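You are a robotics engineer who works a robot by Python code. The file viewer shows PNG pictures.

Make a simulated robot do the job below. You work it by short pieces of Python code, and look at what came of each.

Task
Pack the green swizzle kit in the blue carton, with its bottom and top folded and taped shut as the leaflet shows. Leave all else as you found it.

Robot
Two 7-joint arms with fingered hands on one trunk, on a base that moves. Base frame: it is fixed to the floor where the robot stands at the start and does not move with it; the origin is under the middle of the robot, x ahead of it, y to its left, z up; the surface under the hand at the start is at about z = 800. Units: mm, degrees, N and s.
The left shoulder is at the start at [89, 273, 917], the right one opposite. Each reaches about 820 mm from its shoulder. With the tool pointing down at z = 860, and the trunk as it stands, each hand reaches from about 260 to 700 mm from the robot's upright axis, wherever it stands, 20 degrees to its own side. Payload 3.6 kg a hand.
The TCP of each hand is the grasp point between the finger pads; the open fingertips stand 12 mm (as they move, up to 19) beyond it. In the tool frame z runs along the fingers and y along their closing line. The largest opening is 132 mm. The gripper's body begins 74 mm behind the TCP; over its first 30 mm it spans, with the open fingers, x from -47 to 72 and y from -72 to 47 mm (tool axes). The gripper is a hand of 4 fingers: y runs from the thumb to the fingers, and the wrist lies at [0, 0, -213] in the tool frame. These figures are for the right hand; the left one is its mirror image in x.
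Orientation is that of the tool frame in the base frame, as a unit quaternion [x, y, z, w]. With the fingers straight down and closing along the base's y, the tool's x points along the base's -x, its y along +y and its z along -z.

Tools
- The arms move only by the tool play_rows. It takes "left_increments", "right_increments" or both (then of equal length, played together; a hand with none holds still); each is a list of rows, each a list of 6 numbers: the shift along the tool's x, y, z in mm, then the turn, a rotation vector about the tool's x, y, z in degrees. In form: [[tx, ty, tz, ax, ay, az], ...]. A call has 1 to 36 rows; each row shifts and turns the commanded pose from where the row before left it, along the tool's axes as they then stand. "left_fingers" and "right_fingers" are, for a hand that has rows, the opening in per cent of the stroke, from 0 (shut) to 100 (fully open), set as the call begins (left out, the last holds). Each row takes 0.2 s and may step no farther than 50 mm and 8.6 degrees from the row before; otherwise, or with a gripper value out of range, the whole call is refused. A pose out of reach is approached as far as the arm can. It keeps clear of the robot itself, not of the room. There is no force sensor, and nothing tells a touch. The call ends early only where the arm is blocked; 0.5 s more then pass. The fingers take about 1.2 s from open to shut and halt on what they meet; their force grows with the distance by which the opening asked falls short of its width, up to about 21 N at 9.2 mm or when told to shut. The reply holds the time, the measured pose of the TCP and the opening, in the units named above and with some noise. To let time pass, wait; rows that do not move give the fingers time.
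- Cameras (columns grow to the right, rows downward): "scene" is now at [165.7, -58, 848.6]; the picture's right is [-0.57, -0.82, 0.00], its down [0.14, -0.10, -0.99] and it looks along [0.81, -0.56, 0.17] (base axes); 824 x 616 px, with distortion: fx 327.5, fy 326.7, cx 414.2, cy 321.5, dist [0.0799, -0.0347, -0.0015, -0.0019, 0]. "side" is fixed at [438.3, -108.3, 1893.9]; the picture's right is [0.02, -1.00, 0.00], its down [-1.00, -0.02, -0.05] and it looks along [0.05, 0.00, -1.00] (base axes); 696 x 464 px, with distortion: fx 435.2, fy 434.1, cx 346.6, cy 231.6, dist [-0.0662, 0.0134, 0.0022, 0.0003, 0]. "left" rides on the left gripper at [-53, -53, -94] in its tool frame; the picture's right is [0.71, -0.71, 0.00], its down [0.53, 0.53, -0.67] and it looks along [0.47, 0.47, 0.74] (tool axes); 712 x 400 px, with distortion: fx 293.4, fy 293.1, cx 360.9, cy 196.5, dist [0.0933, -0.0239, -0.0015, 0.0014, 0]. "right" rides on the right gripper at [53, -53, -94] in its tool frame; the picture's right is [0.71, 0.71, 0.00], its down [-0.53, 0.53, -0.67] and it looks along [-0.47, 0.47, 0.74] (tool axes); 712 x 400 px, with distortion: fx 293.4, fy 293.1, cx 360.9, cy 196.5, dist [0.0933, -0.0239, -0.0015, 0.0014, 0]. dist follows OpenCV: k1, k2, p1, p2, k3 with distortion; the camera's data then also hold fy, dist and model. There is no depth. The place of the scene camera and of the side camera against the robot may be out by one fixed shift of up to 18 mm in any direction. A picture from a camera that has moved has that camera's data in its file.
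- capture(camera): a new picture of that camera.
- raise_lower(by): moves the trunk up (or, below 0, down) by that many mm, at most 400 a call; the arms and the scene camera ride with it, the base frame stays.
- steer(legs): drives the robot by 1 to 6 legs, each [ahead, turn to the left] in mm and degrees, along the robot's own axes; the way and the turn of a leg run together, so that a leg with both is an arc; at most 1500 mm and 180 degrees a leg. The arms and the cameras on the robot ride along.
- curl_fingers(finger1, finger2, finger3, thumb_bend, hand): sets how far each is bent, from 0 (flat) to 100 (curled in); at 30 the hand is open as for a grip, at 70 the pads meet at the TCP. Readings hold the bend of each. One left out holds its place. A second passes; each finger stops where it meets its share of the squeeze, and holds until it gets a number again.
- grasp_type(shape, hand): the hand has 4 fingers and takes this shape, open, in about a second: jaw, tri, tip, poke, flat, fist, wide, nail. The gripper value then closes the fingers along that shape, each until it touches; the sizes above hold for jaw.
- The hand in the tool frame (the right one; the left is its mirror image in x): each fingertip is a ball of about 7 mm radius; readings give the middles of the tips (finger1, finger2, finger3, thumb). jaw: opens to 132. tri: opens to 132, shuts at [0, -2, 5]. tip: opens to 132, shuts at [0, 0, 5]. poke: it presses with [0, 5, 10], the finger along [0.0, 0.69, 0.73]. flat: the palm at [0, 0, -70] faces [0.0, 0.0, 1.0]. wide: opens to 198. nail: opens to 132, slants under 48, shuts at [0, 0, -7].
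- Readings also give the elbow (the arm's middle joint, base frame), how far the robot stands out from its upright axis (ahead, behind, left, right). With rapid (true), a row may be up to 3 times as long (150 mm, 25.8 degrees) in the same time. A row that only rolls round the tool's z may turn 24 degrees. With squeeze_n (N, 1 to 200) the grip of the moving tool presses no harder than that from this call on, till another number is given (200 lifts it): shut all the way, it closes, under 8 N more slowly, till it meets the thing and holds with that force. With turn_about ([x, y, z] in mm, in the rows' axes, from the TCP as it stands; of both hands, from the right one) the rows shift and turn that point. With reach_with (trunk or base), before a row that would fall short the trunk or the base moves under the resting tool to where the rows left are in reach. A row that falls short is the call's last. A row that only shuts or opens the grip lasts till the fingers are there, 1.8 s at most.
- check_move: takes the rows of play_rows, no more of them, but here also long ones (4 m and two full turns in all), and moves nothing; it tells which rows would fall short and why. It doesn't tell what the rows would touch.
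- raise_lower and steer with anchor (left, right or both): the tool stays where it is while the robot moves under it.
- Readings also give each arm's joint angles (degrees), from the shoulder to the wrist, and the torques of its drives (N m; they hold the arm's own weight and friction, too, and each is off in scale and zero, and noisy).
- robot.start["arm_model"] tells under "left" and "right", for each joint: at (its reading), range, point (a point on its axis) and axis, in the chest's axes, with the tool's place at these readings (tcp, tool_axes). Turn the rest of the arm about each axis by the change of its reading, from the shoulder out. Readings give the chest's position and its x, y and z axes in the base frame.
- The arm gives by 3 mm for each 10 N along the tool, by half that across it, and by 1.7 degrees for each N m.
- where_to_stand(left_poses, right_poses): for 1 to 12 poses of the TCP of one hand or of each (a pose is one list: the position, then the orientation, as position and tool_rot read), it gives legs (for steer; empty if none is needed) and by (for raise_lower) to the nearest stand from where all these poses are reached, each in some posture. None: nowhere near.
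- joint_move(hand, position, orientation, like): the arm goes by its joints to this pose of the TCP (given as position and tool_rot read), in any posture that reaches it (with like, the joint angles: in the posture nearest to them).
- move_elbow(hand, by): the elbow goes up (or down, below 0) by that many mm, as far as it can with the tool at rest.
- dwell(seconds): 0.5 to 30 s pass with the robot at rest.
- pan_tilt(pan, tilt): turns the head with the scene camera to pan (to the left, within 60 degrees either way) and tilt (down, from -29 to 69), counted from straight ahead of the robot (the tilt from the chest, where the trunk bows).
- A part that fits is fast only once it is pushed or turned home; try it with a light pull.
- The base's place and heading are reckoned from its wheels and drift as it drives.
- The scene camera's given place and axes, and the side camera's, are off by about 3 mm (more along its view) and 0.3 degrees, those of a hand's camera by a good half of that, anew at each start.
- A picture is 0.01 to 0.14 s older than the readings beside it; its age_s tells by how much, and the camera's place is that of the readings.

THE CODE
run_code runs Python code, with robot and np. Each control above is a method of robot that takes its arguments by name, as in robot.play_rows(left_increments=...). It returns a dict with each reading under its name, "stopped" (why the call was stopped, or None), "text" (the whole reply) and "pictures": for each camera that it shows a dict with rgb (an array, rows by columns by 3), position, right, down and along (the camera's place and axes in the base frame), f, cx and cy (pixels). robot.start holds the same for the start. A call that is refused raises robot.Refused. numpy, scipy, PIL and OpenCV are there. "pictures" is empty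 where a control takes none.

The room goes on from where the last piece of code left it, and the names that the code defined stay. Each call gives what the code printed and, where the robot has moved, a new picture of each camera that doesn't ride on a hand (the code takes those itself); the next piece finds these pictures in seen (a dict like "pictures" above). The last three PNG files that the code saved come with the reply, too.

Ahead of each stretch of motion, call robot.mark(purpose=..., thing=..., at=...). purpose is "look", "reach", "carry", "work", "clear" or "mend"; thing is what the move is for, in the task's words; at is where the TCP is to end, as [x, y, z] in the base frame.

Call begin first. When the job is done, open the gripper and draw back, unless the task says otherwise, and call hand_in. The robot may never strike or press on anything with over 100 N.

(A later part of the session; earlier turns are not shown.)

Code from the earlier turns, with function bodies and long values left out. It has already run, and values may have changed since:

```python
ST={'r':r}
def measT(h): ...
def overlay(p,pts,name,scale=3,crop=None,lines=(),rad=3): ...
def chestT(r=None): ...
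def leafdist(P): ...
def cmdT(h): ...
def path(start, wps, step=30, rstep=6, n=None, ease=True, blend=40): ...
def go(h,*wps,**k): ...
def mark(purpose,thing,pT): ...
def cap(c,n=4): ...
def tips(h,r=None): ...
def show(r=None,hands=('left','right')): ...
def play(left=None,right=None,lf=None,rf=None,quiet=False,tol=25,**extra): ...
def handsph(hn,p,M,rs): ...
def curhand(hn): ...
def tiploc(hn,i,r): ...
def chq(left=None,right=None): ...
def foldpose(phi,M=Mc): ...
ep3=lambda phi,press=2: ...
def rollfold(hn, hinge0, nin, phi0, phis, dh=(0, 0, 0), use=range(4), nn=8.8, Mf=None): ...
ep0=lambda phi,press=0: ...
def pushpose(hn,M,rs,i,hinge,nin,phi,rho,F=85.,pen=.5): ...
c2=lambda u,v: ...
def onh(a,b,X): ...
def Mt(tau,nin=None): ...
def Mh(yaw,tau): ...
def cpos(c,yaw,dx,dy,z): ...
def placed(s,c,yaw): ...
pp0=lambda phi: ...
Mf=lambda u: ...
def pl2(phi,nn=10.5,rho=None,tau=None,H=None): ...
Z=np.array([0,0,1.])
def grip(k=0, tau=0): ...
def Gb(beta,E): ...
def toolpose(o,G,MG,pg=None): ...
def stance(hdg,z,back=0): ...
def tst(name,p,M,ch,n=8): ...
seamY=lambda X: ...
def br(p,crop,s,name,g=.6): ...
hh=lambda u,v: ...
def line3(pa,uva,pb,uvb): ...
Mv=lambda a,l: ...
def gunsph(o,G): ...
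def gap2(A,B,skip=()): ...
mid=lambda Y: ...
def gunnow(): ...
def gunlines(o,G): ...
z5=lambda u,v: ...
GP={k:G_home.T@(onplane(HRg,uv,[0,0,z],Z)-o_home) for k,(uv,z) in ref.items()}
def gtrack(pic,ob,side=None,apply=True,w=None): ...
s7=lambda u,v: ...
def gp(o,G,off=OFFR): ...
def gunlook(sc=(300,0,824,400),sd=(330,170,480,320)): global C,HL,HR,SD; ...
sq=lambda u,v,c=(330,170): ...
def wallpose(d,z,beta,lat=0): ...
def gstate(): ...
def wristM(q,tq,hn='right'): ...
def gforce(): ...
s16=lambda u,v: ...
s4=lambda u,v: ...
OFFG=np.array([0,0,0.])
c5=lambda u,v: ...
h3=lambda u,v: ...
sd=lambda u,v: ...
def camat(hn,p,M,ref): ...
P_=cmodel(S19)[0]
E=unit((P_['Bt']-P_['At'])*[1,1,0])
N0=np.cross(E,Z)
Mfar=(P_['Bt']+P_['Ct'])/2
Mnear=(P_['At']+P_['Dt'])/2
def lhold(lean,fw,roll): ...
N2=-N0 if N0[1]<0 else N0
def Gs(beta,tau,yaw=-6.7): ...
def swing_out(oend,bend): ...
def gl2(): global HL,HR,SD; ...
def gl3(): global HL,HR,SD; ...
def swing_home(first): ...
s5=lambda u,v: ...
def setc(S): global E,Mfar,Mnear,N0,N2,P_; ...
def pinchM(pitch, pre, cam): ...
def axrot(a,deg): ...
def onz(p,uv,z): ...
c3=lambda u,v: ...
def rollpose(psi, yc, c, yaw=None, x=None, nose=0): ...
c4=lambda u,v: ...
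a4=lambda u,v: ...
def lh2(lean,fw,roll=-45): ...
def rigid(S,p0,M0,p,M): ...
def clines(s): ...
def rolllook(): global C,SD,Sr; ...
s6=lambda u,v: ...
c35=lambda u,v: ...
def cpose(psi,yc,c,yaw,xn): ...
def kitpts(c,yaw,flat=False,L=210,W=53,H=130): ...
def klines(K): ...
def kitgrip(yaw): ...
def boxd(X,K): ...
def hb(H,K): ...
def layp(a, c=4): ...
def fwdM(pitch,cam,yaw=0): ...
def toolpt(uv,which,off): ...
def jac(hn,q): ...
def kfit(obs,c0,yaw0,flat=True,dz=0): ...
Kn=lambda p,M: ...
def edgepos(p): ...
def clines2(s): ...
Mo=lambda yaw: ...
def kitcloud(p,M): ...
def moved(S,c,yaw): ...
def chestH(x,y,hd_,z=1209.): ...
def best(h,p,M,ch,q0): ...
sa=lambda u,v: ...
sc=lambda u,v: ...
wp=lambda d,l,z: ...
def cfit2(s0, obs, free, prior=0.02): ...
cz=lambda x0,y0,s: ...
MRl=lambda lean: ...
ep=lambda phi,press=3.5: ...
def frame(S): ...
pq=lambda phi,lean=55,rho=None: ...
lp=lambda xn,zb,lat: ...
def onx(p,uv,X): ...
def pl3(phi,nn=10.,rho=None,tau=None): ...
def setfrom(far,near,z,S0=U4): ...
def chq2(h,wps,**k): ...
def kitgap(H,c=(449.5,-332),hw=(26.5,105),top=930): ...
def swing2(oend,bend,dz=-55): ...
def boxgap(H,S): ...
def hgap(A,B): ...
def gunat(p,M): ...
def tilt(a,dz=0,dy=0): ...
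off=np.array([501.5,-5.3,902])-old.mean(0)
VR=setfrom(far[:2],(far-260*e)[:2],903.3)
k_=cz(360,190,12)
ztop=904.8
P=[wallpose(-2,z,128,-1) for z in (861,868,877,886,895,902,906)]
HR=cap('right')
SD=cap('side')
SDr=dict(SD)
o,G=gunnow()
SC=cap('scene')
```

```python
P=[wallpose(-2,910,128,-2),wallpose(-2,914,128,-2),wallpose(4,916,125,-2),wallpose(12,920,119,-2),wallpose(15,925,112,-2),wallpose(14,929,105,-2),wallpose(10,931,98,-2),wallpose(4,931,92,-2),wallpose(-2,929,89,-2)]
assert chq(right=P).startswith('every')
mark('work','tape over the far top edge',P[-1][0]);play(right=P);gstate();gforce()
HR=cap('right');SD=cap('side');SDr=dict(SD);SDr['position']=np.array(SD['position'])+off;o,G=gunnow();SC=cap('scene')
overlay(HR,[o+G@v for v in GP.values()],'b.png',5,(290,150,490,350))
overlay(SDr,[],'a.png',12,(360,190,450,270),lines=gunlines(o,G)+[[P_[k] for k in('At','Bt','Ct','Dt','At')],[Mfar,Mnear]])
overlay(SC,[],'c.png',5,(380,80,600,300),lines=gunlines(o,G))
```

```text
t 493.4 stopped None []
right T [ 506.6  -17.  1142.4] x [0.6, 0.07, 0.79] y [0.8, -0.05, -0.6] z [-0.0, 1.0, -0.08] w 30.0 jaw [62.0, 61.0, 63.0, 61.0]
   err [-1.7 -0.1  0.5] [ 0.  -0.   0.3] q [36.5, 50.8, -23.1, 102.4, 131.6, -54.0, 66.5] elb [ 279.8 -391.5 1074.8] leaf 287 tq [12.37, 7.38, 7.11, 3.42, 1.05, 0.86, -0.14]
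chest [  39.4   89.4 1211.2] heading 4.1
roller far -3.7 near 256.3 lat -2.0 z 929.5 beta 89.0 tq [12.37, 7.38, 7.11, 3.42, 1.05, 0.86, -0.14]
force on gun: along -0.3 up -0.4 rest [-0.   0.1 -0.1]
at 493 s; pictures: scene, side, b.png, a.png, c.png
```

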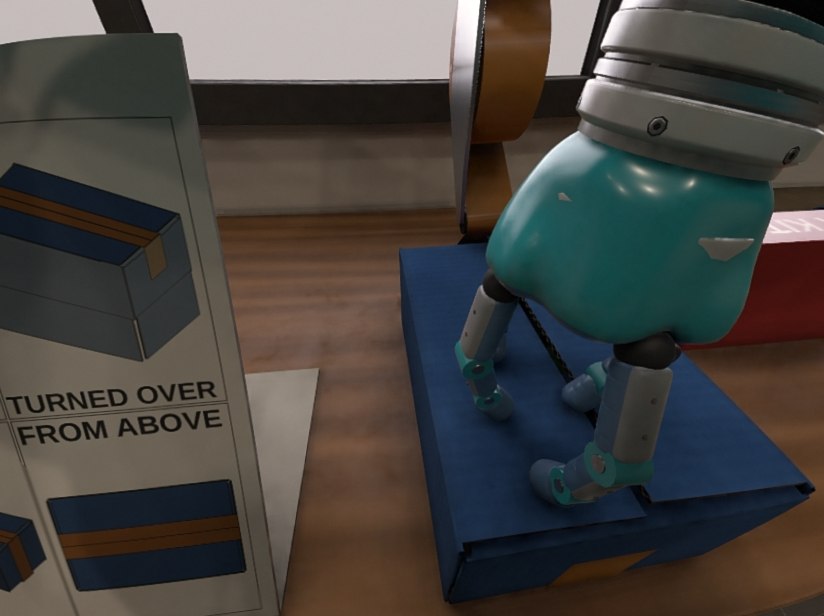

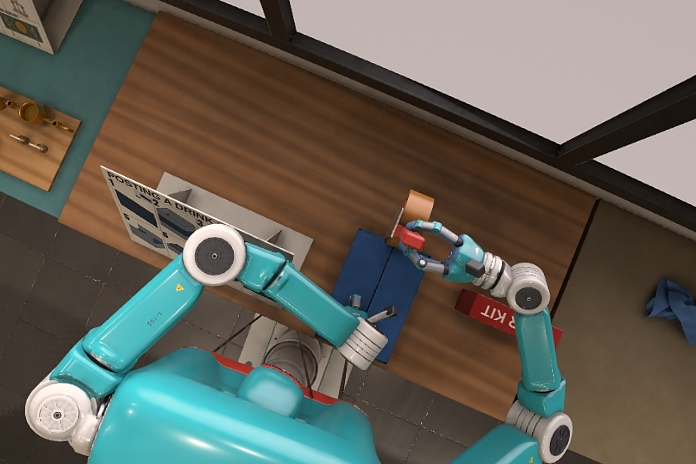

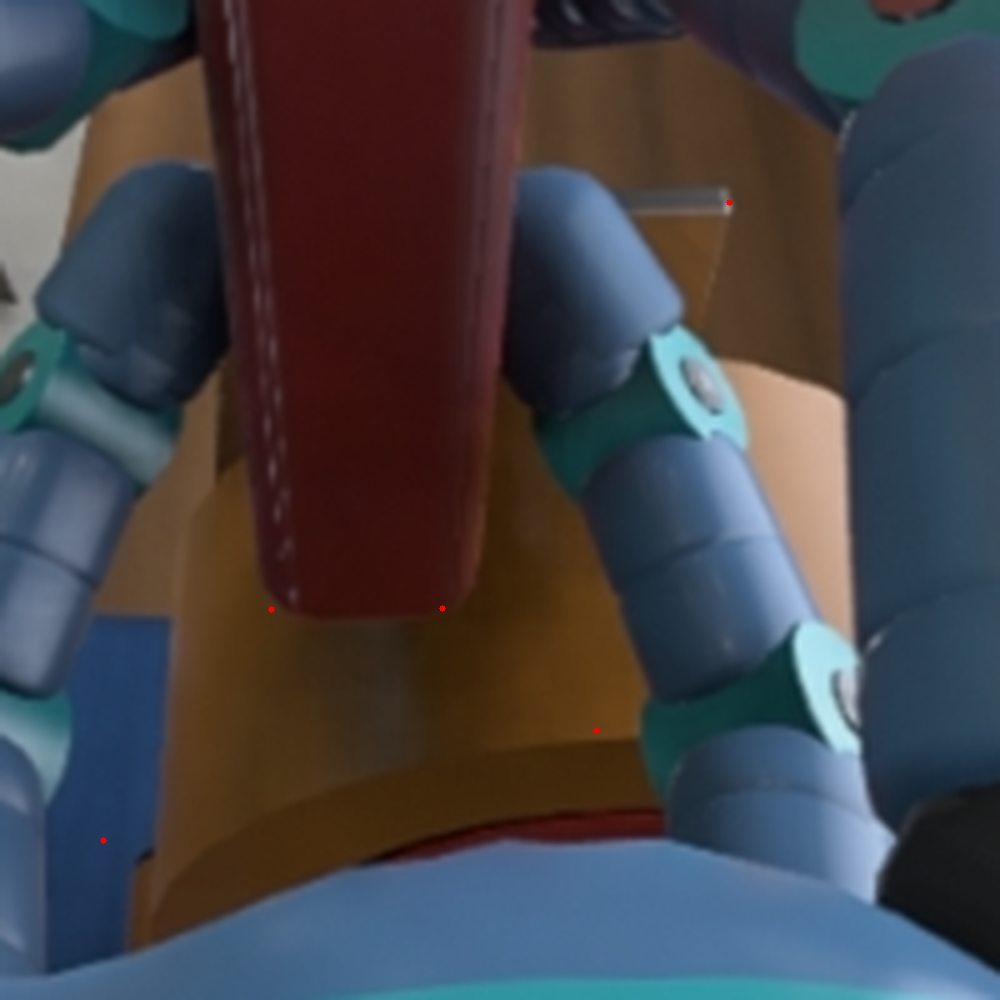

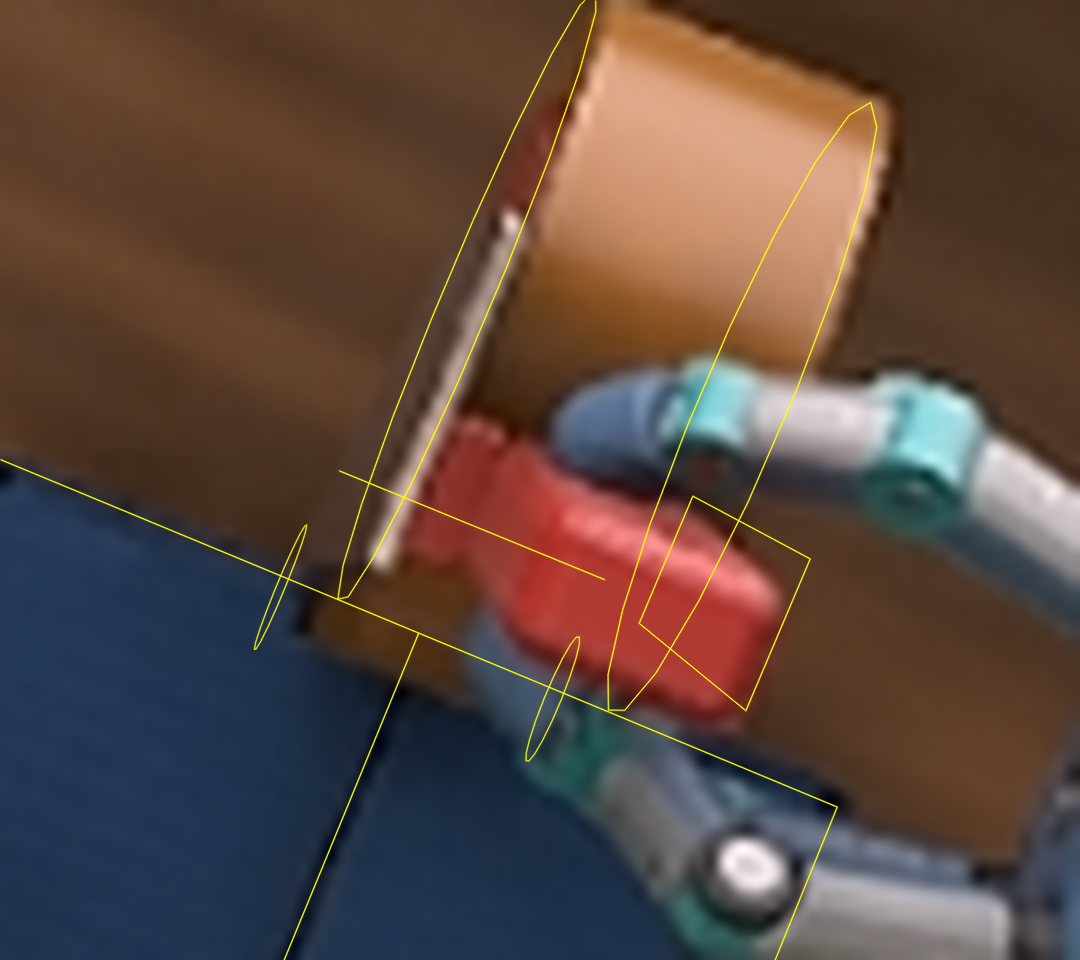

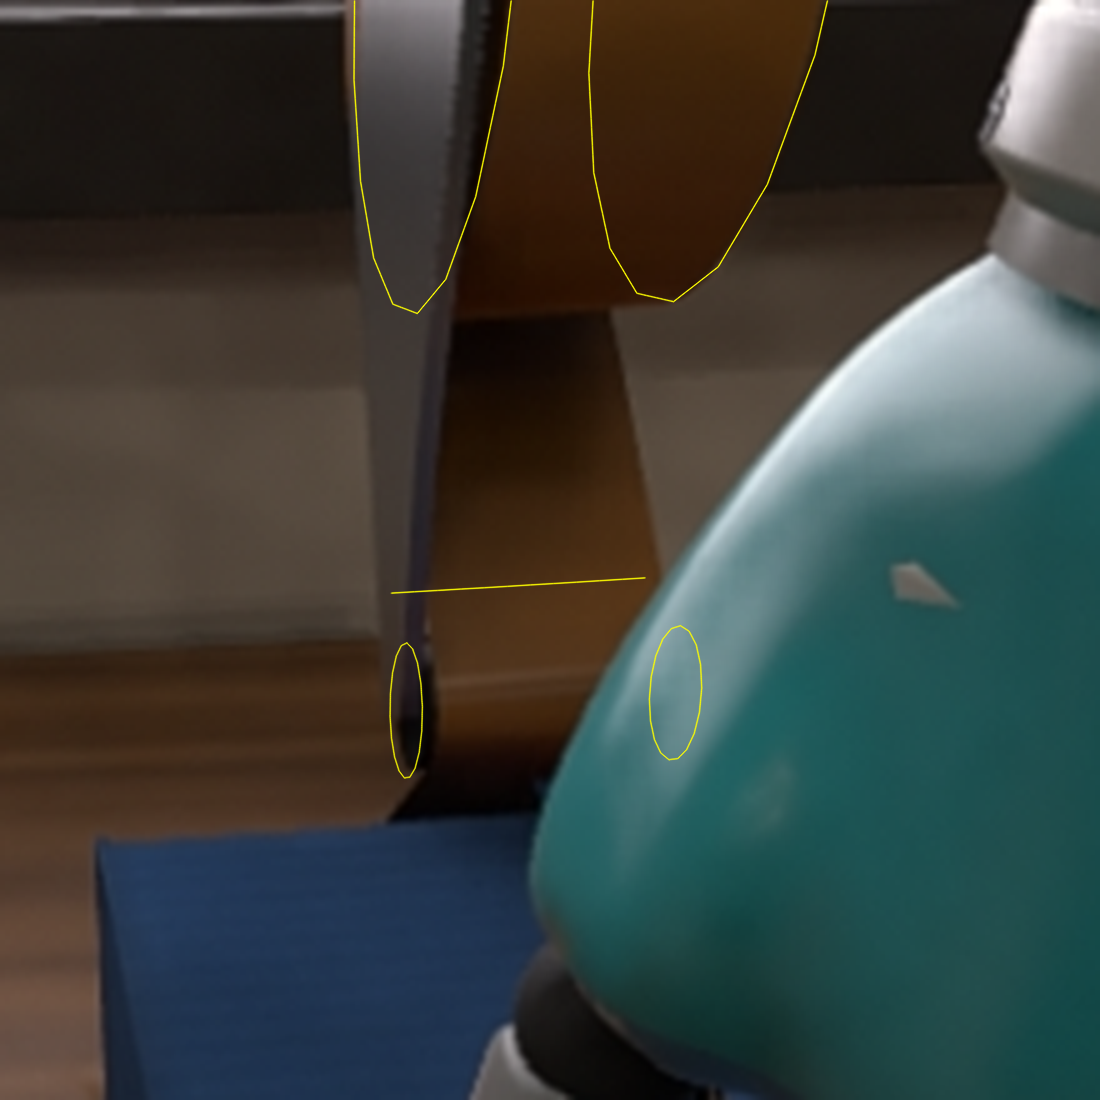

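```python
q_=cz(380,80,5)
o,G=gtrack(HR,dict(plate=z5(728,210),hl=z5(296,617),hr=z5(456,615),apex=z5(630,740)),side=[(SDr,[0,0,27],k_(318,580)),(SC,[0,0,27],q_(414,712))])
gstate();print('g3',G[:,2].round(3),'tilt',np.degrees(np.arcsin(G[2,2])).round(1))
HLs=curhand('left')
for d,b in ((-60,88),(-80,88),(-90,90),(-100,90),(-110,90),(-120,90)):
    p,M=wallpose(d,913,b,-1);print(d,b,hgap(gunat(p,M),HLs),hgap(handsph('right',p,M,22),HLs),best('right',p,M,chestT(),ST['r']['right_joint angles']))
```

```text
in hand rot [ 1.8  3.2 -0.5] shift [-1.5  3.2  1.3] res [ 0.7 -0.1 -1.3  0.8  0.6  0.3 -0.3 -1.2 -0.9 -0.7  0.6  0.3]
roller far 1.5 near 261.5 lat 1.8 z 927.2 beta 87.9 tq [12.37, 7.38, 7.11, 3.42, 1.05, 0.86, -0.14]
g3 [-0.  1. -0.] tilt -1.2
-60 88 (53, 'roll', 'cam') (50, 'f4.4', 'wr') e0 q[26, 55, -20, 116, 131, -47, 67] leaf269 d366
-80 88 (33, 'roll', 'cam') (32, 'f4.4', 'wr') e0 q[23, 56, -20, 121, 130, -45, 68] leaf266 d347
-90 90 (27, 'roll', 'cam') (31, 'f4.4', 'wr') e0 q[23, 57, -20, 121, 131, -45, 70] leaf266 d345
-100 90 (18, 'roll', 'cam') (23, 'f4.3', 'wr') e0 q[21, 58, -19, 123, 130, -44, 70] leaf266 d336
-110 90 (9, 'roll', 'cam') (14, 'f4.3', 'wr') e0 q[20, 58, -19, 126, 130, -43, 71] leaf265 d327
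-120 90 (1, 'roll', 'cam') (5, 'f4.2', 'wr') e0 q[18, 59, -18, 128, 130, -42, 71] leaf266 d318
at 493 s; pictures: none, as the robot has not moved
```

```python
P=[wallpose(-3,925,88,0),wallpose(-5,919,87,0),wallpose(-5.5,914,87,0),wallpose(-7,912,87,0),wallpose(-14,912,87,0),wallpose(-24,912,87,0),wallpose(-34,912,87,0)]
assert chq(right=P).startswith('every')
mark('work','tape along the top seam',wallpose(-97,912,88,0)[0]);play(right=P);gstate();gforce()
HR=cap('right');SD=cap('side');SDr=dict(SD);SDr['position']=np.array(SD['position'])+off;o,G=gunnow();SC=cap('scene')
overlay(HR,[o+G@v for v in GP.values()],'b.png',5,(290,150,490,350))
overlay(SDr,[],'a.png',12,(350,200,440,280),lines=gunlines(o,G)[:2]+[[P_[k] for k in('At','Bt','Ct','Dt','At')],[Mfar,Mnear]])
overlay(SC,[],'c.png',5,(380,120,600,340),lines=gunlines(o,G)[:2])
```

```text
t 495.3 stopped None []
right T [ 467.   -22.1 1133. ] x [0.58, 0.04, 0.82] y [0.82, -0.04, -0.58] z [0.01, 1.0, -0.06] w 30.0 jaw [62.0, 61.0, 63.0, 61.0]
   err [-0.8 -1.5  5.7] [ 0.3 -1.1  0.1] q [28.4, 52.5, -20.2, 111.8, 130.7, -49.7, 65.0] elb [ 251.4 -409.4 1056.1] leaf 276 tq [5.8, 7.84, 2.31, 1.88, -0.41, -0.56, 0.19]
chest [  38.7   87.5 1211.6] heading 4.1
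roller far -30.5 near 229.5 lat 0.6 z 917.8 beta 85.9 tq [5.8, 7.84, 2.31, 1.88, -0.41, -0.56, 0.19]
force on gun: along 0.7 up 11.4 rest [ 0.  0. -0.]
at 495 s; pictures: scene, side, b.png, a.png, c.png
```

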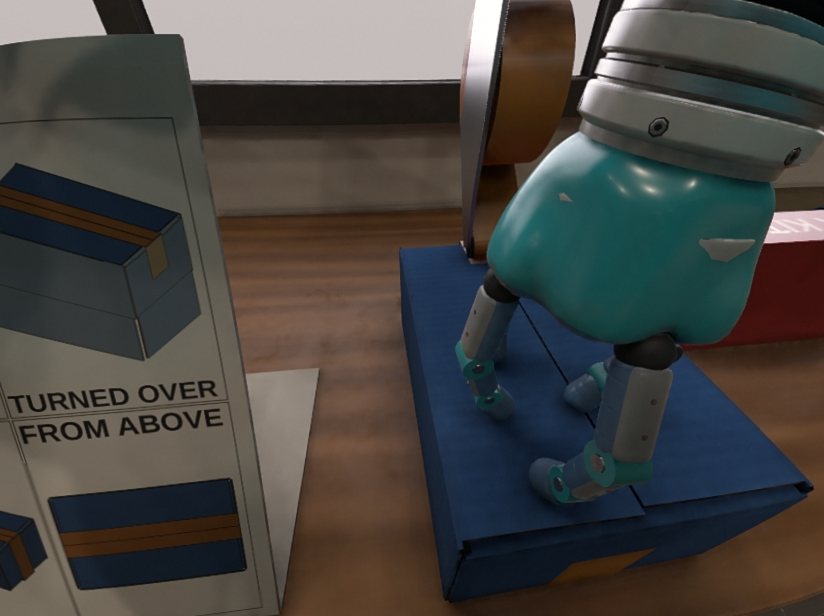

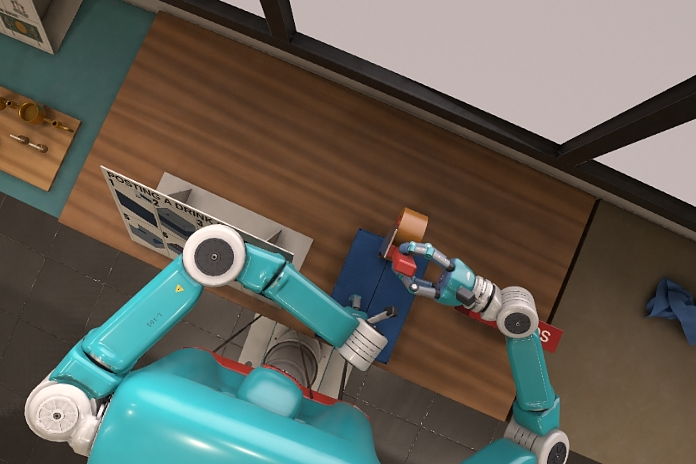

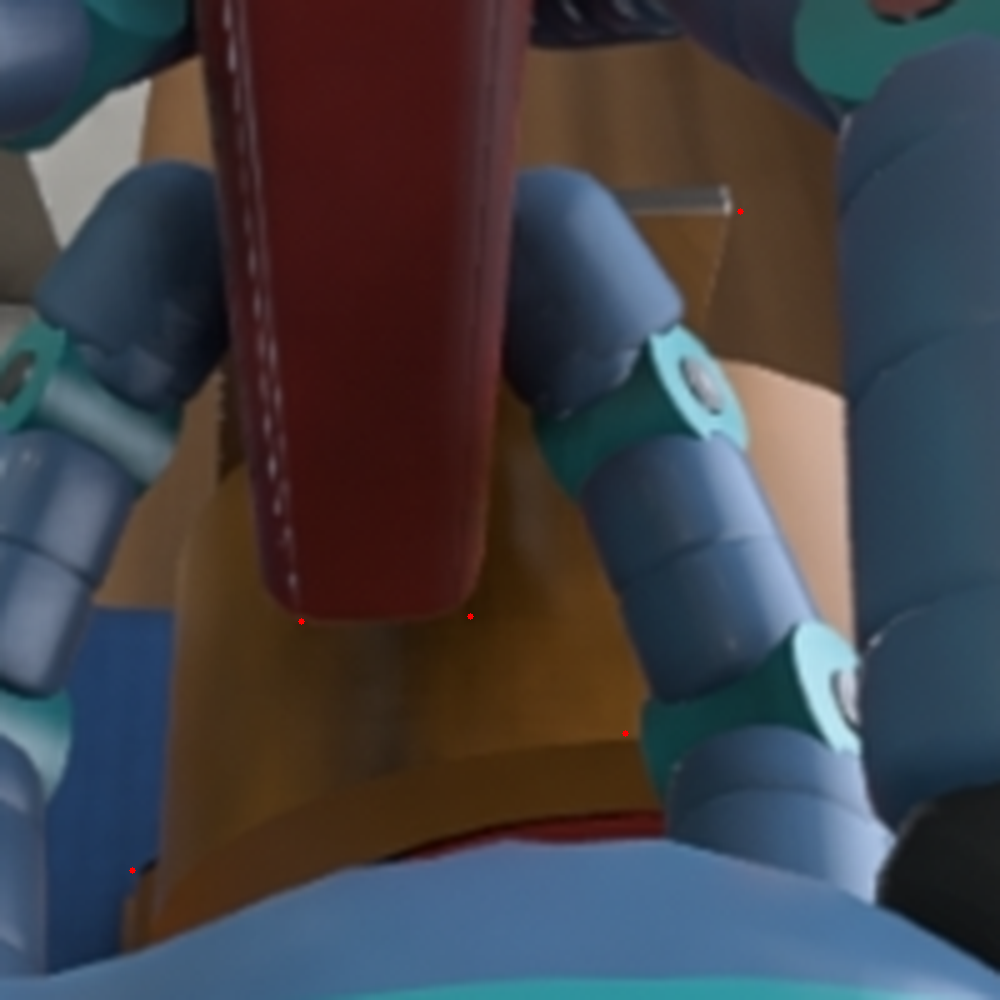

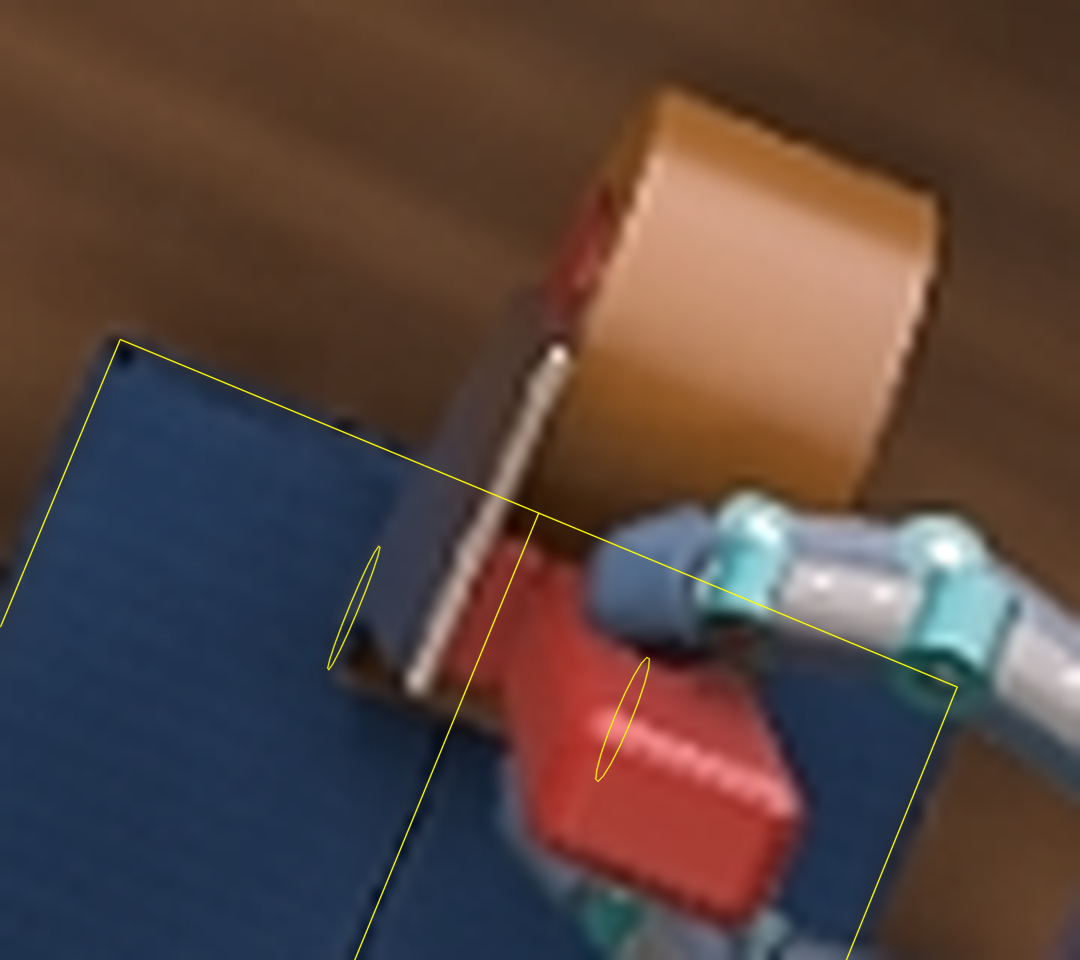

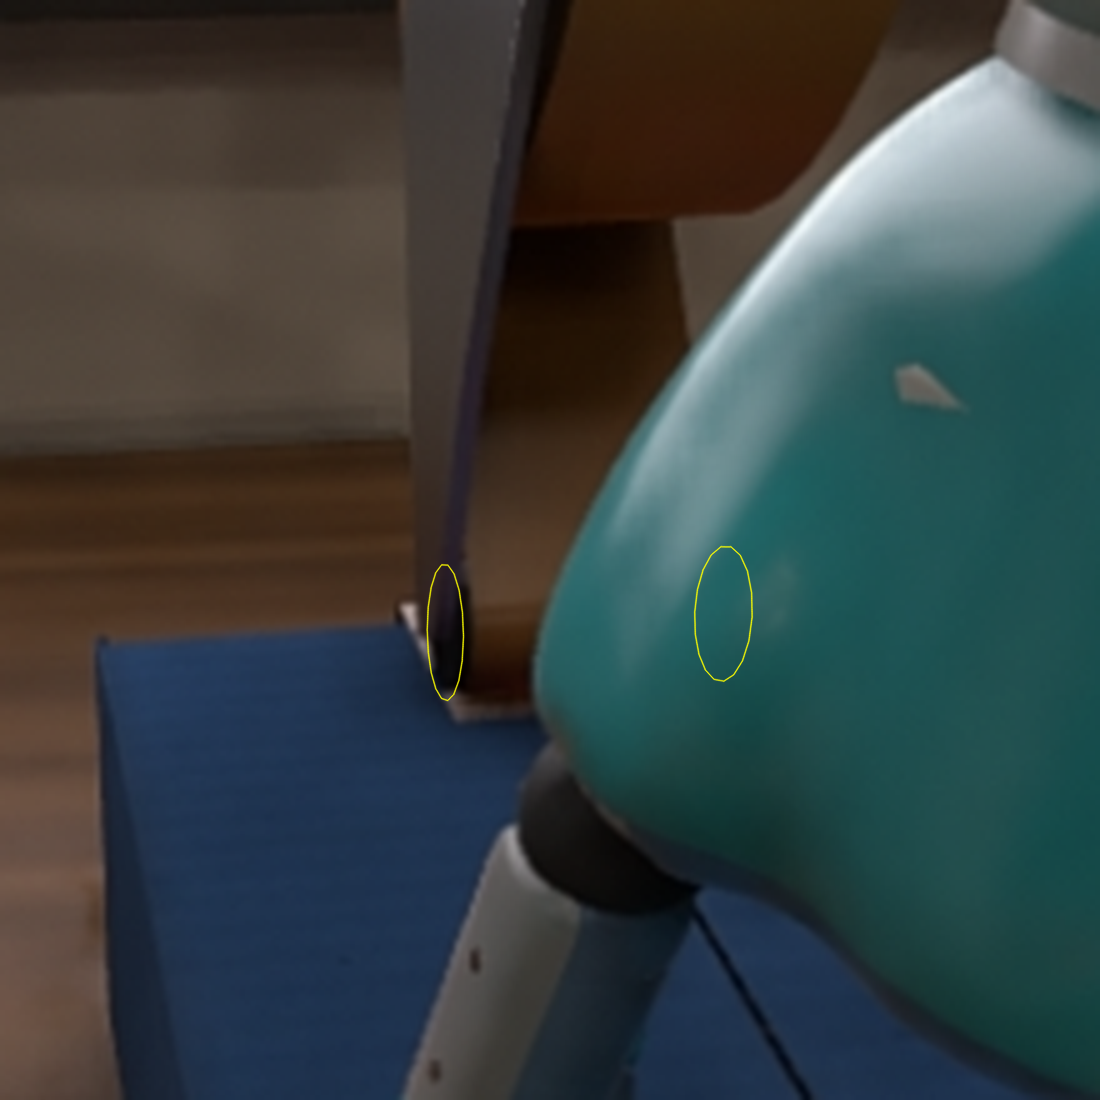

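```python
P=[wallpose(d,912,b,-1) for d,b in ((-42,87),(-55,87.5),(-69,88),(-83,88.5),(-94,89),(-100,89))]
assert chq(right=P).startswith('every')
play(right=P);gstate();gforce();show(hands=['left'])
SD=cap('side');SDr=dict(SD);SDr['position']=np.array(SD['position'])+off;o,G=gunnow();SC=cap('scene');HL=cap('left')
overlay(SDr,[],'a.png',8,(320,210,460,330),lines=gunlines(o,G)[:2]+[[P_[k] for k in('At','Bt','Ct','Dt','At')],[Mfar,Mnear]])
overlay(SC,[],'c.png',4,(380,160,660,420),lines=gunlines(o,G)[:2])
```

```text
t 497.0 stopped None []
right T [ 407.6  -21.8 1132.4] x [0.6, 0.03, 0.8] y [0.8, -0.05, -0.6] z [0.02, 1.0, -0.05] w 30.0 jaw [62.0, 61.0, 63.0, 61.0]
   err [-1.6 -0.9  5.2] [ 0.4 -1.7 -0.2] q [20.4, 57.2, -17.8, 124.8, 129.4, -43.5, 69.4] elb [ 211.7 -433.8 1059.1] leaf 268 tq [3.08, 7.96, 1.11, 0.98, -0.66, -1.27, 0.18]
chest [  38.5   87.5 1211.6] heading 4.1
roller far -95.3 near 164.7 lat -1.4 z 917.1 beta 87.3 tq [3.08, 7.96, 1.11, 0.98, -0.66, -1.27, 0.18]
force on gun: along 1.5 up 14.9 rest [ 0.   0.1 -0.1]
t 497.0 stopped None []
left T [301.9  16.3 918.2] x [-1.0, -0.04, 0.01] y [-0.04, 0.99, 0.16] z [-0.02, 0.16, -0.99] w 37.4 fingers [51.0, 69.0, 51.0, 46.0]
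   err [-0.7  0.3  8.1] [-0.9  0.5  0.1] q [92.1, -2.0, -87.3, 89.5, -91.1, 84.6, 17.1] elb [ 349.9  258.5 1202.9] leaf 124 tq [6.43, -0.18, 0.4, -0.77, -0.72, -1.49, 0.06]
chest [  38.5   87.5 1211.6] heading 4.1
at 497 s; pictures: scene, side, a.png, c.png
```

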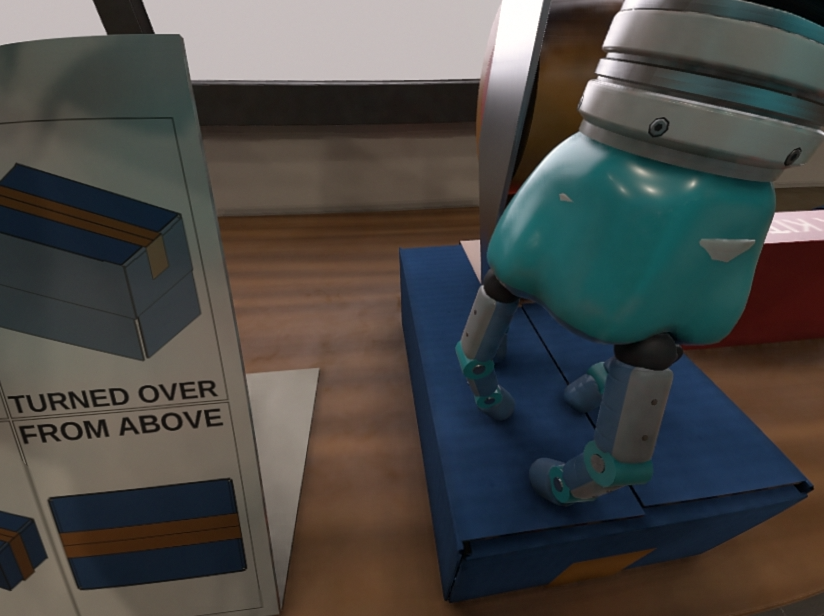

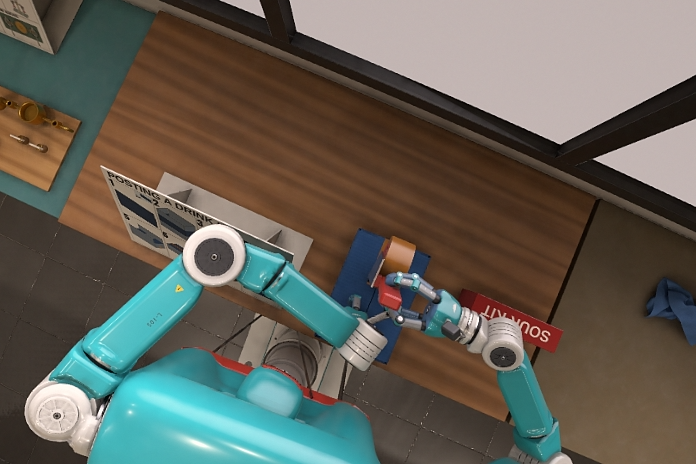

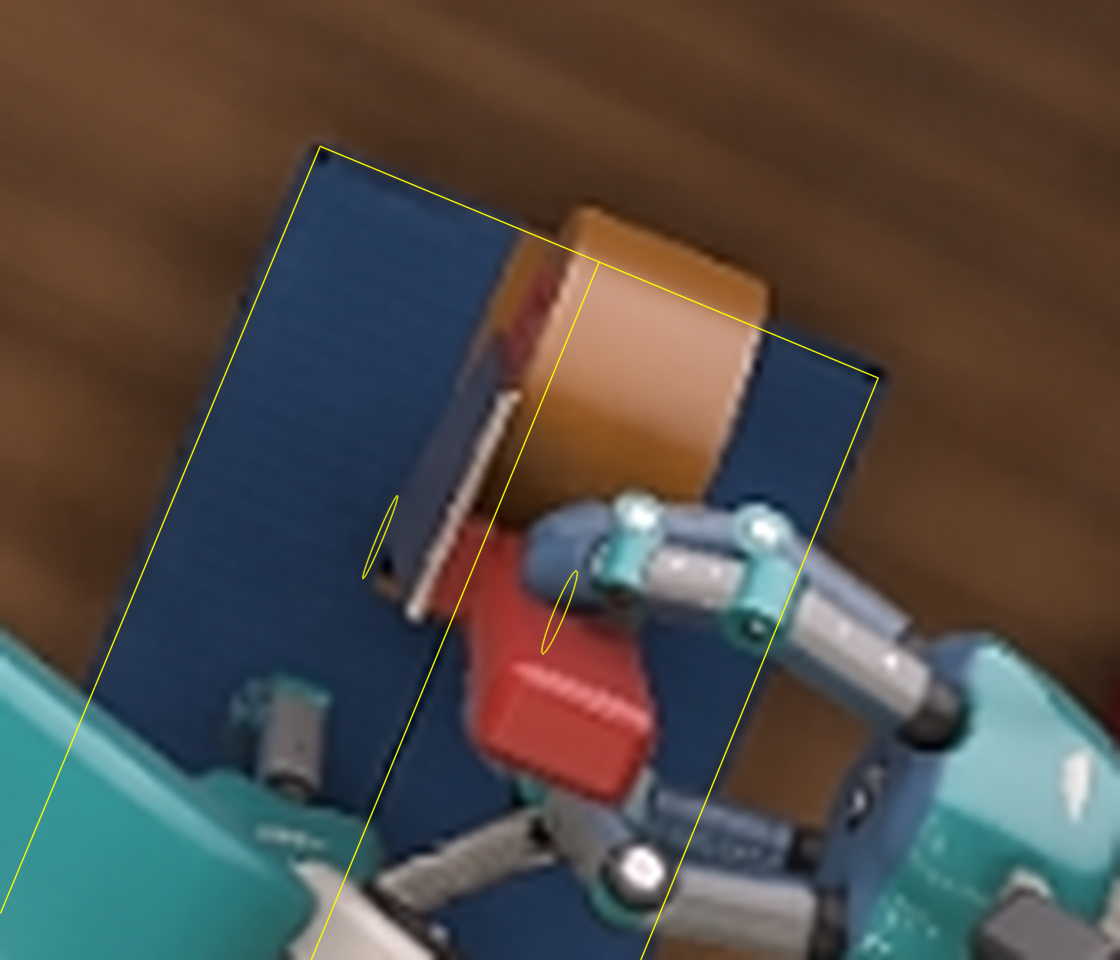

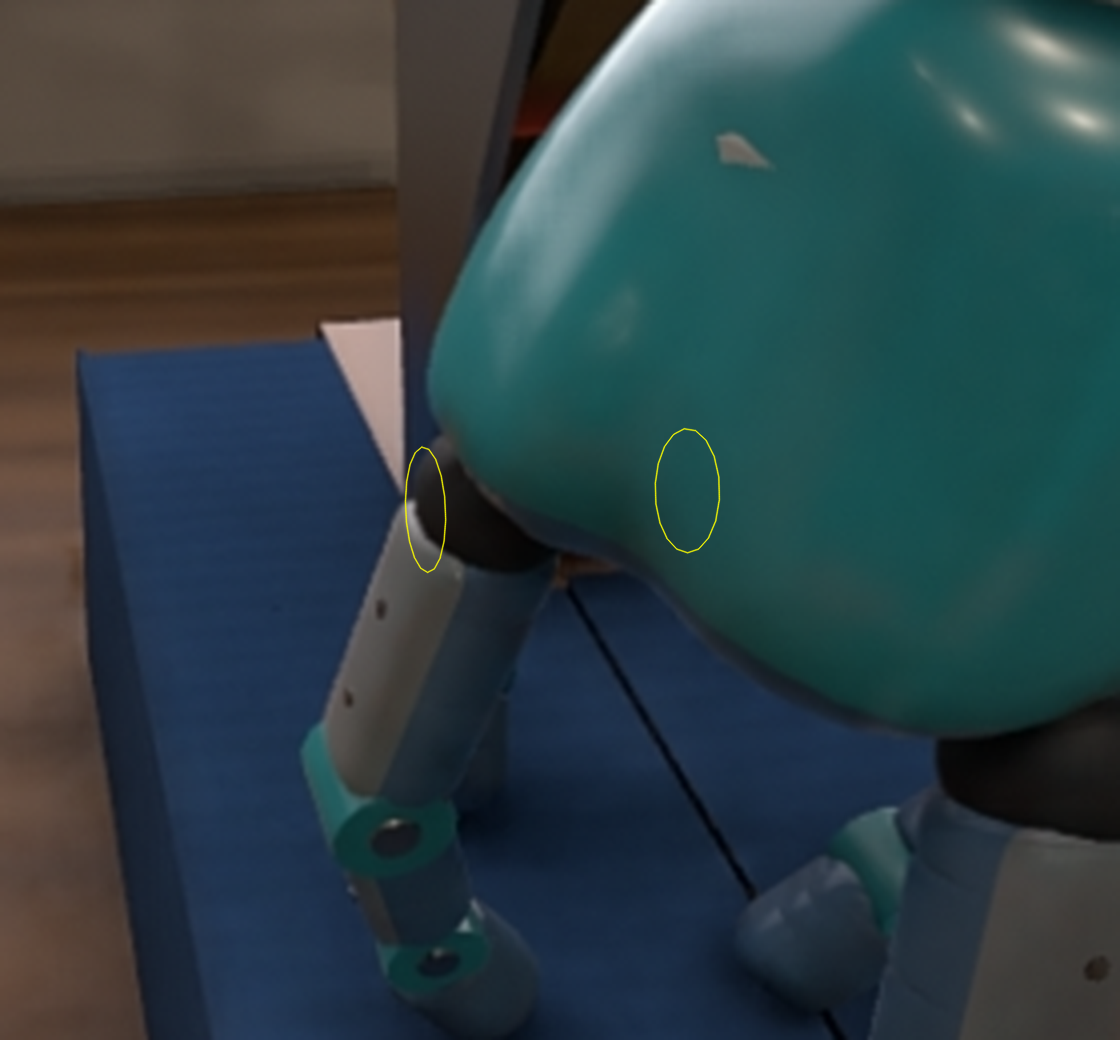

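```python
def nearpose(d,z,beta,lat=0): return gp(Mnear+d*E+lat*N0+(z-Mnear[2])*Z,Gb(beta,E),OFFG)
GP_=[wallpose(-100,912,89),wallpose(-140,912,78),wallpose(-180,912,66),wallpose(-220,912,55),nearpose(0,912,45),nearpose(-20,915,43),nearpose(-3,890,43),nearpose(-3,845,43),nearpose(-12,845,66)]
GS=[gunat(p,M) for p,M in GP_];RS=[handsph('right',p,M,22) for p,M in GP_]
Cc=(Mfar+Mnear)/2;Cc[2]=904.8
chB=chestH(38.5-224*np.cos(np.radians(4.1)),87.5-224*np.sin(np.radians(4.1)),4.1,1211)
qL=ST['r']['left_joint angles']
for lean,fw,roll,x,lat in ((35,0,-45,-80,66),(40,0,-45,-80,66),(40,-10,-45,-80,66),(35,-10,-45,-70,68),(30,0,-45,-80,70),(30,-10,-45,-80,70),(25,0,-45,-80,72)):
    M=lhold(lean,fw,roll);T=np.array([tiploc('left',i,12.5) for i in range(4)])@M.T;k=np.argsort(T[:,2])[:2]
    p=Cc+x*E+lat*N2+7*Z-T[k].mean(0);H=handsph('left',p,M,12.5)
    print(lean,fw,roll,x,lat,p.round(0),'gun',min(hgap(H,g) for g in GS),'hand',min(hgap(H,g) for g in RS)[0],'leaf',round((leafdist(H[0])-H[1]).min()),'|A',best('left',p,M,chestT(),qL),'|B',best('left',p,M,chB,qL))
print([best('right',p,M,chB,ST['r']['right_joint angles']) for p,M in GP_])
```

```text
35 0 -45 -80 66 [291.  37. 921.] gun (12, 'f3.1', 'plate') hand 104 leaf 48 |A e0 q[67, 26, -83, 123, -126, 55, 66] leaf74 d338 |B e0 q[71, 22, -72, 75, -88, 54, 11] leaf90 d511
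40 0 -45 -80 66 [291.  38. 921.] gun (14, 'f3.1', 'plate') hand 111 leaf 41 |A e0 q[63, 29, -82, 124, -129, 51, 63] leaf75 d333 |B e0 q[68, 23, -70, 76, -86, 51, 7] leaf82 d508
40 -10 -45 -80 66 [290.  38. 921.] gun (13, 'f3.1', 'plate') hand 107 leaf 33 |A e0 q[62, 27, -84, 128, -143, 58, 74] leaf73 d315 |B e0 q[68, 26, -73, 85, -99, 44, 21] leaf94 d484
35 -10 -45 -70 68 [300.  39. 921.] gun (13, 'f3.2', 'plate') hand 104 leaf 38 |A e0 q[67, 25, -85, 126, -138, 60, 75] leaf72 d324 |B e0 q[71, 24, -74, 81, -99, 48, 23] leaf94 d493
30 0 -45 -80 70 [291.  40. 921.] gun (14, 'f3.2', 'plate') hand 99 leaf 51 |A e0 q[71, 25, -84, 122, -122, 59, 67] leaf79 d343 |B e0 q[74, 21, -73, 74, -89, 57, 14] leaf96 d514
30 -10 -45 -80 70 [290.  40. 920.] gun (14, 'f3.2', 'plate') hand 94 leaf 46 |A e0 q[72, 22, -87, 126, -136, 65, 79] leaf76 d323 |B e0 q[74, 23, -77, 84, -102, 51, 28] leaf106 d486
25 0 -45 -80 72 [291.  42. 920.] gun (14, 'f3.4', 'plate') hand 91 leaf 58 |A e0 q[75, 22, -85, 120, -118, 62, 68] leaf87 d350 |B e0 q[76, 19, -75, 73, -90, 61, 16] leaf102 d518
['e0 q[54, 37, -27, 63, 133, -69, 53] leaf266 d543', 'e0 q[39, 43, -23, 90, 129, -58, 52] leaf276 d465', 'e0 q[26, 46, -19, 111, 124, -51, 47] leaf306 d387', 'e0 q[12, 48, -16, 127, 119, -46, 38] leaf341 d323', 'e0 q[-2, 47, -14, 137, 114, -45, 26] leaf376 d274', 'e0 q[-7, 47, -14, 141, 113, -44, 23] leaf392 d255', 'e0 q[-6, 44, -15, 135, 114, -47, 18] leaf373 d283', 'e0 q[-9, 41, -18, 129, 114, -50, 8] leaf358 d312', 'e0 q[7, 47, -19, 125, 120, -46, 39] leaf335 d331']
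at 497 s; pictures: none, as the robot has not moved
```

```python
M=lhold(30,0,-45);T=np.array([tiploc('left',i,12.5) for i in range(4)])@M.T;k=np.argsort(T[:,2])[:2]
pS=Cc-78*E+69*N2+7*Z-T[k].mean(0)+[1.5,1.5,0];MS=M;print(pS)
pc,Mc=cmdT('left');pm,Mm=measT('left')
P0=[(np.r_[pc[:2],pm[2]+3],Mc),(np.r_[pc[:2]+[-2,1],pm[2]+16],Mc)]
PL=P0+path(P0[-1],[(pS+[-4,-8,28],lhold(12,0,-8)),(pS+[0,0,22],lhold(27,0,-38)),(pS+[0,0,8],MS)],step=30,rstep=7,blend=10)+[(pS,MS),(pS-[0,0,4],MS),(pS-[0,0,7],MS)]
print(len(PL),chq(left=PL));g=gunat(*measT('right'));h=curhand('right')
for i,(p,M) in enumerate(PL):
    H=handsph('left',p,M,[40,8,40,35] if i<4 else 20);print(p.round(0),hgap(H,g),hgap(H,h)[0],boxgap(H,VR),round((leafdist(H[0])-H[1]).min()))
```

```text
[294.6  40.9 920.5]
16 every row is in reach
[303.  16. 921.] (20, 'cam', 'roll') 18 (-3, 'f4.0') 111
[301.  17. 934.] (19, 'cam', 'roll') 16 (10, 'f4.0') 113
[299.  19. 936.] (17, 'cam', 'roll') 22 (13, 'f4.0') 110
[297.  23. 939.] (17, 'cam', 'roll') 34 (20, 'f4.0') 104
[294.  27. 944.] (19, 'cam', 'roll') 39 (24, 'f2.0') 89
[291.  32. 948.] (22, 'cam', 'roll') 41 (26, 'f2.0') 85
[291.  34. 948.] (21, 'cam', 'roll') 48 (24, 'f2.0') 83
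[292.  36. 946.] (24, 'cam', 'roll') 58 (22, 'f2.0') 79
[293.  37. 945.] (33, 'cam', 'roll') 69 (21, 'f2.0') 73
[294.  39. 944.] (44, 'cam', 'plate') 83 (19, 'f2.0') 68
[294.  41. 942.] (57, 'cam', 'plate') 98 (17, 'f2.0') 63
[295.  41. 934.] (66, 'cam', 'plate') 115 (9, 'f2.0') 55
[295.  41. 929.] (71, 'cam', 'plate') 123 (4, 'f1.0') 51
[295.  41. 921.] (71, 'cam', 'plate') 129 (-4, 'f1.0') 51
[295.  41. 917.] (71, 'cam', 'plate') 132 (-8, 'f1.0') 50
[295.  41. 914.] (71, 'cam', 'plate') 134 (-8, 'f1.0') 49
at 497 s; pictures: scene, side
```

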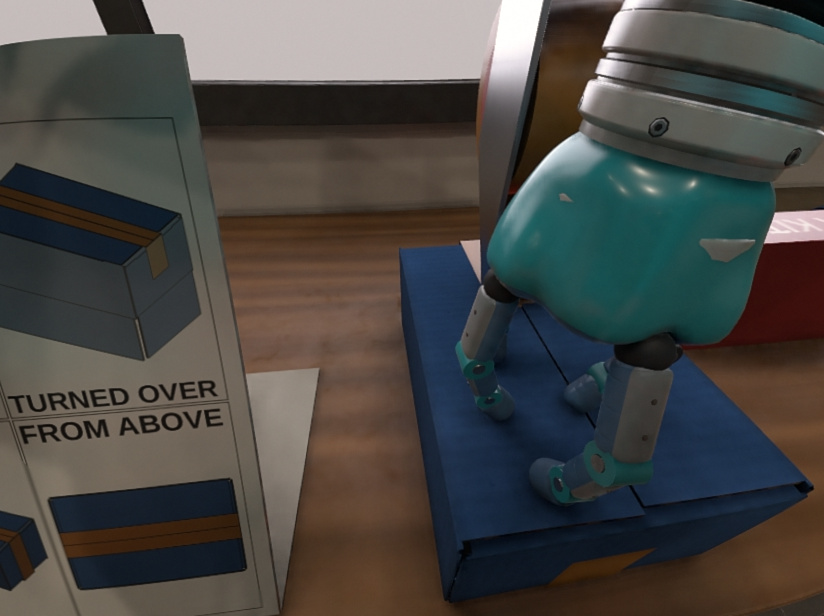

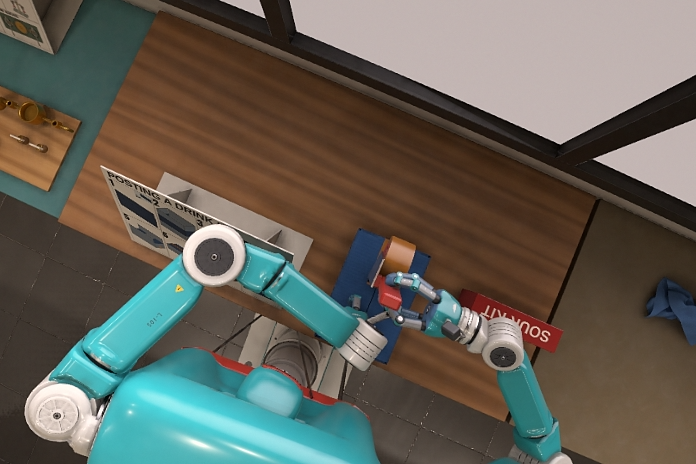

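```python
mark('reach','blue carton (to steady it)',pS)
play(left=PL[:2],quiet=True);play(left=PL[2:],lf=10);gstate();gforce();print(tips('left').round(1))
SD=cap('side');SDr=dict(SD);SDr['position']=np.array(SD['position'])+off;o,G=gunnow();SC=cap('scene')
overlay(SDr,[],'a.png',6,(300,210,460,380),lines=gunlines(o,G)[:2]+[[P_[k] for k in('At','Bt','Ct','Dt','At')],[Mfar,Mnear]])
overlay(SC,[],'c.png',2.6,(370,200,824,616),lines=gunlines(o,G)[:2])
```

```text
t 501.2 stopped None []
left T [293.9  40.1 918.4] x [-0.69, -0.62, 0.36] y [-0.72, 0.6, -0.36] z [0.01, -0.51, -0.86] w 13.2 jaw [69.0, 69.0, 66.0, 66.0]
   err [-0.7 -0.8  4.9] [-0.4 -0.  -0.1] q [67.4, 24.2, -81.0, 121.6, -122.6, 61.6, 64.0] elb [ 346.2  431.9 1113. ] leaf 71 tq [8.94, 1.81, 0.74, -0.11, 0.15, 0.53, 0.02]
chest [  38.    88.2 1211.7] heading 4.1
roller far -97.2 near 162.8 lat 0.9 z 915.2 beta 87.6 tq [2.98, 8.06, 0.9, 0.99, -0.83, -1.21, 0.17]
force on gun: along 1.1 up 15.7 rest [ 0.   0.1 -0.1]
[[301.   44.6 911.7]
 [286.7  44.9 912.4]
 [285.   29.4 919. ]
 [302.9  30.1 918.5]]
at 501 s; pictures: scene, side, a.png, c.png
```

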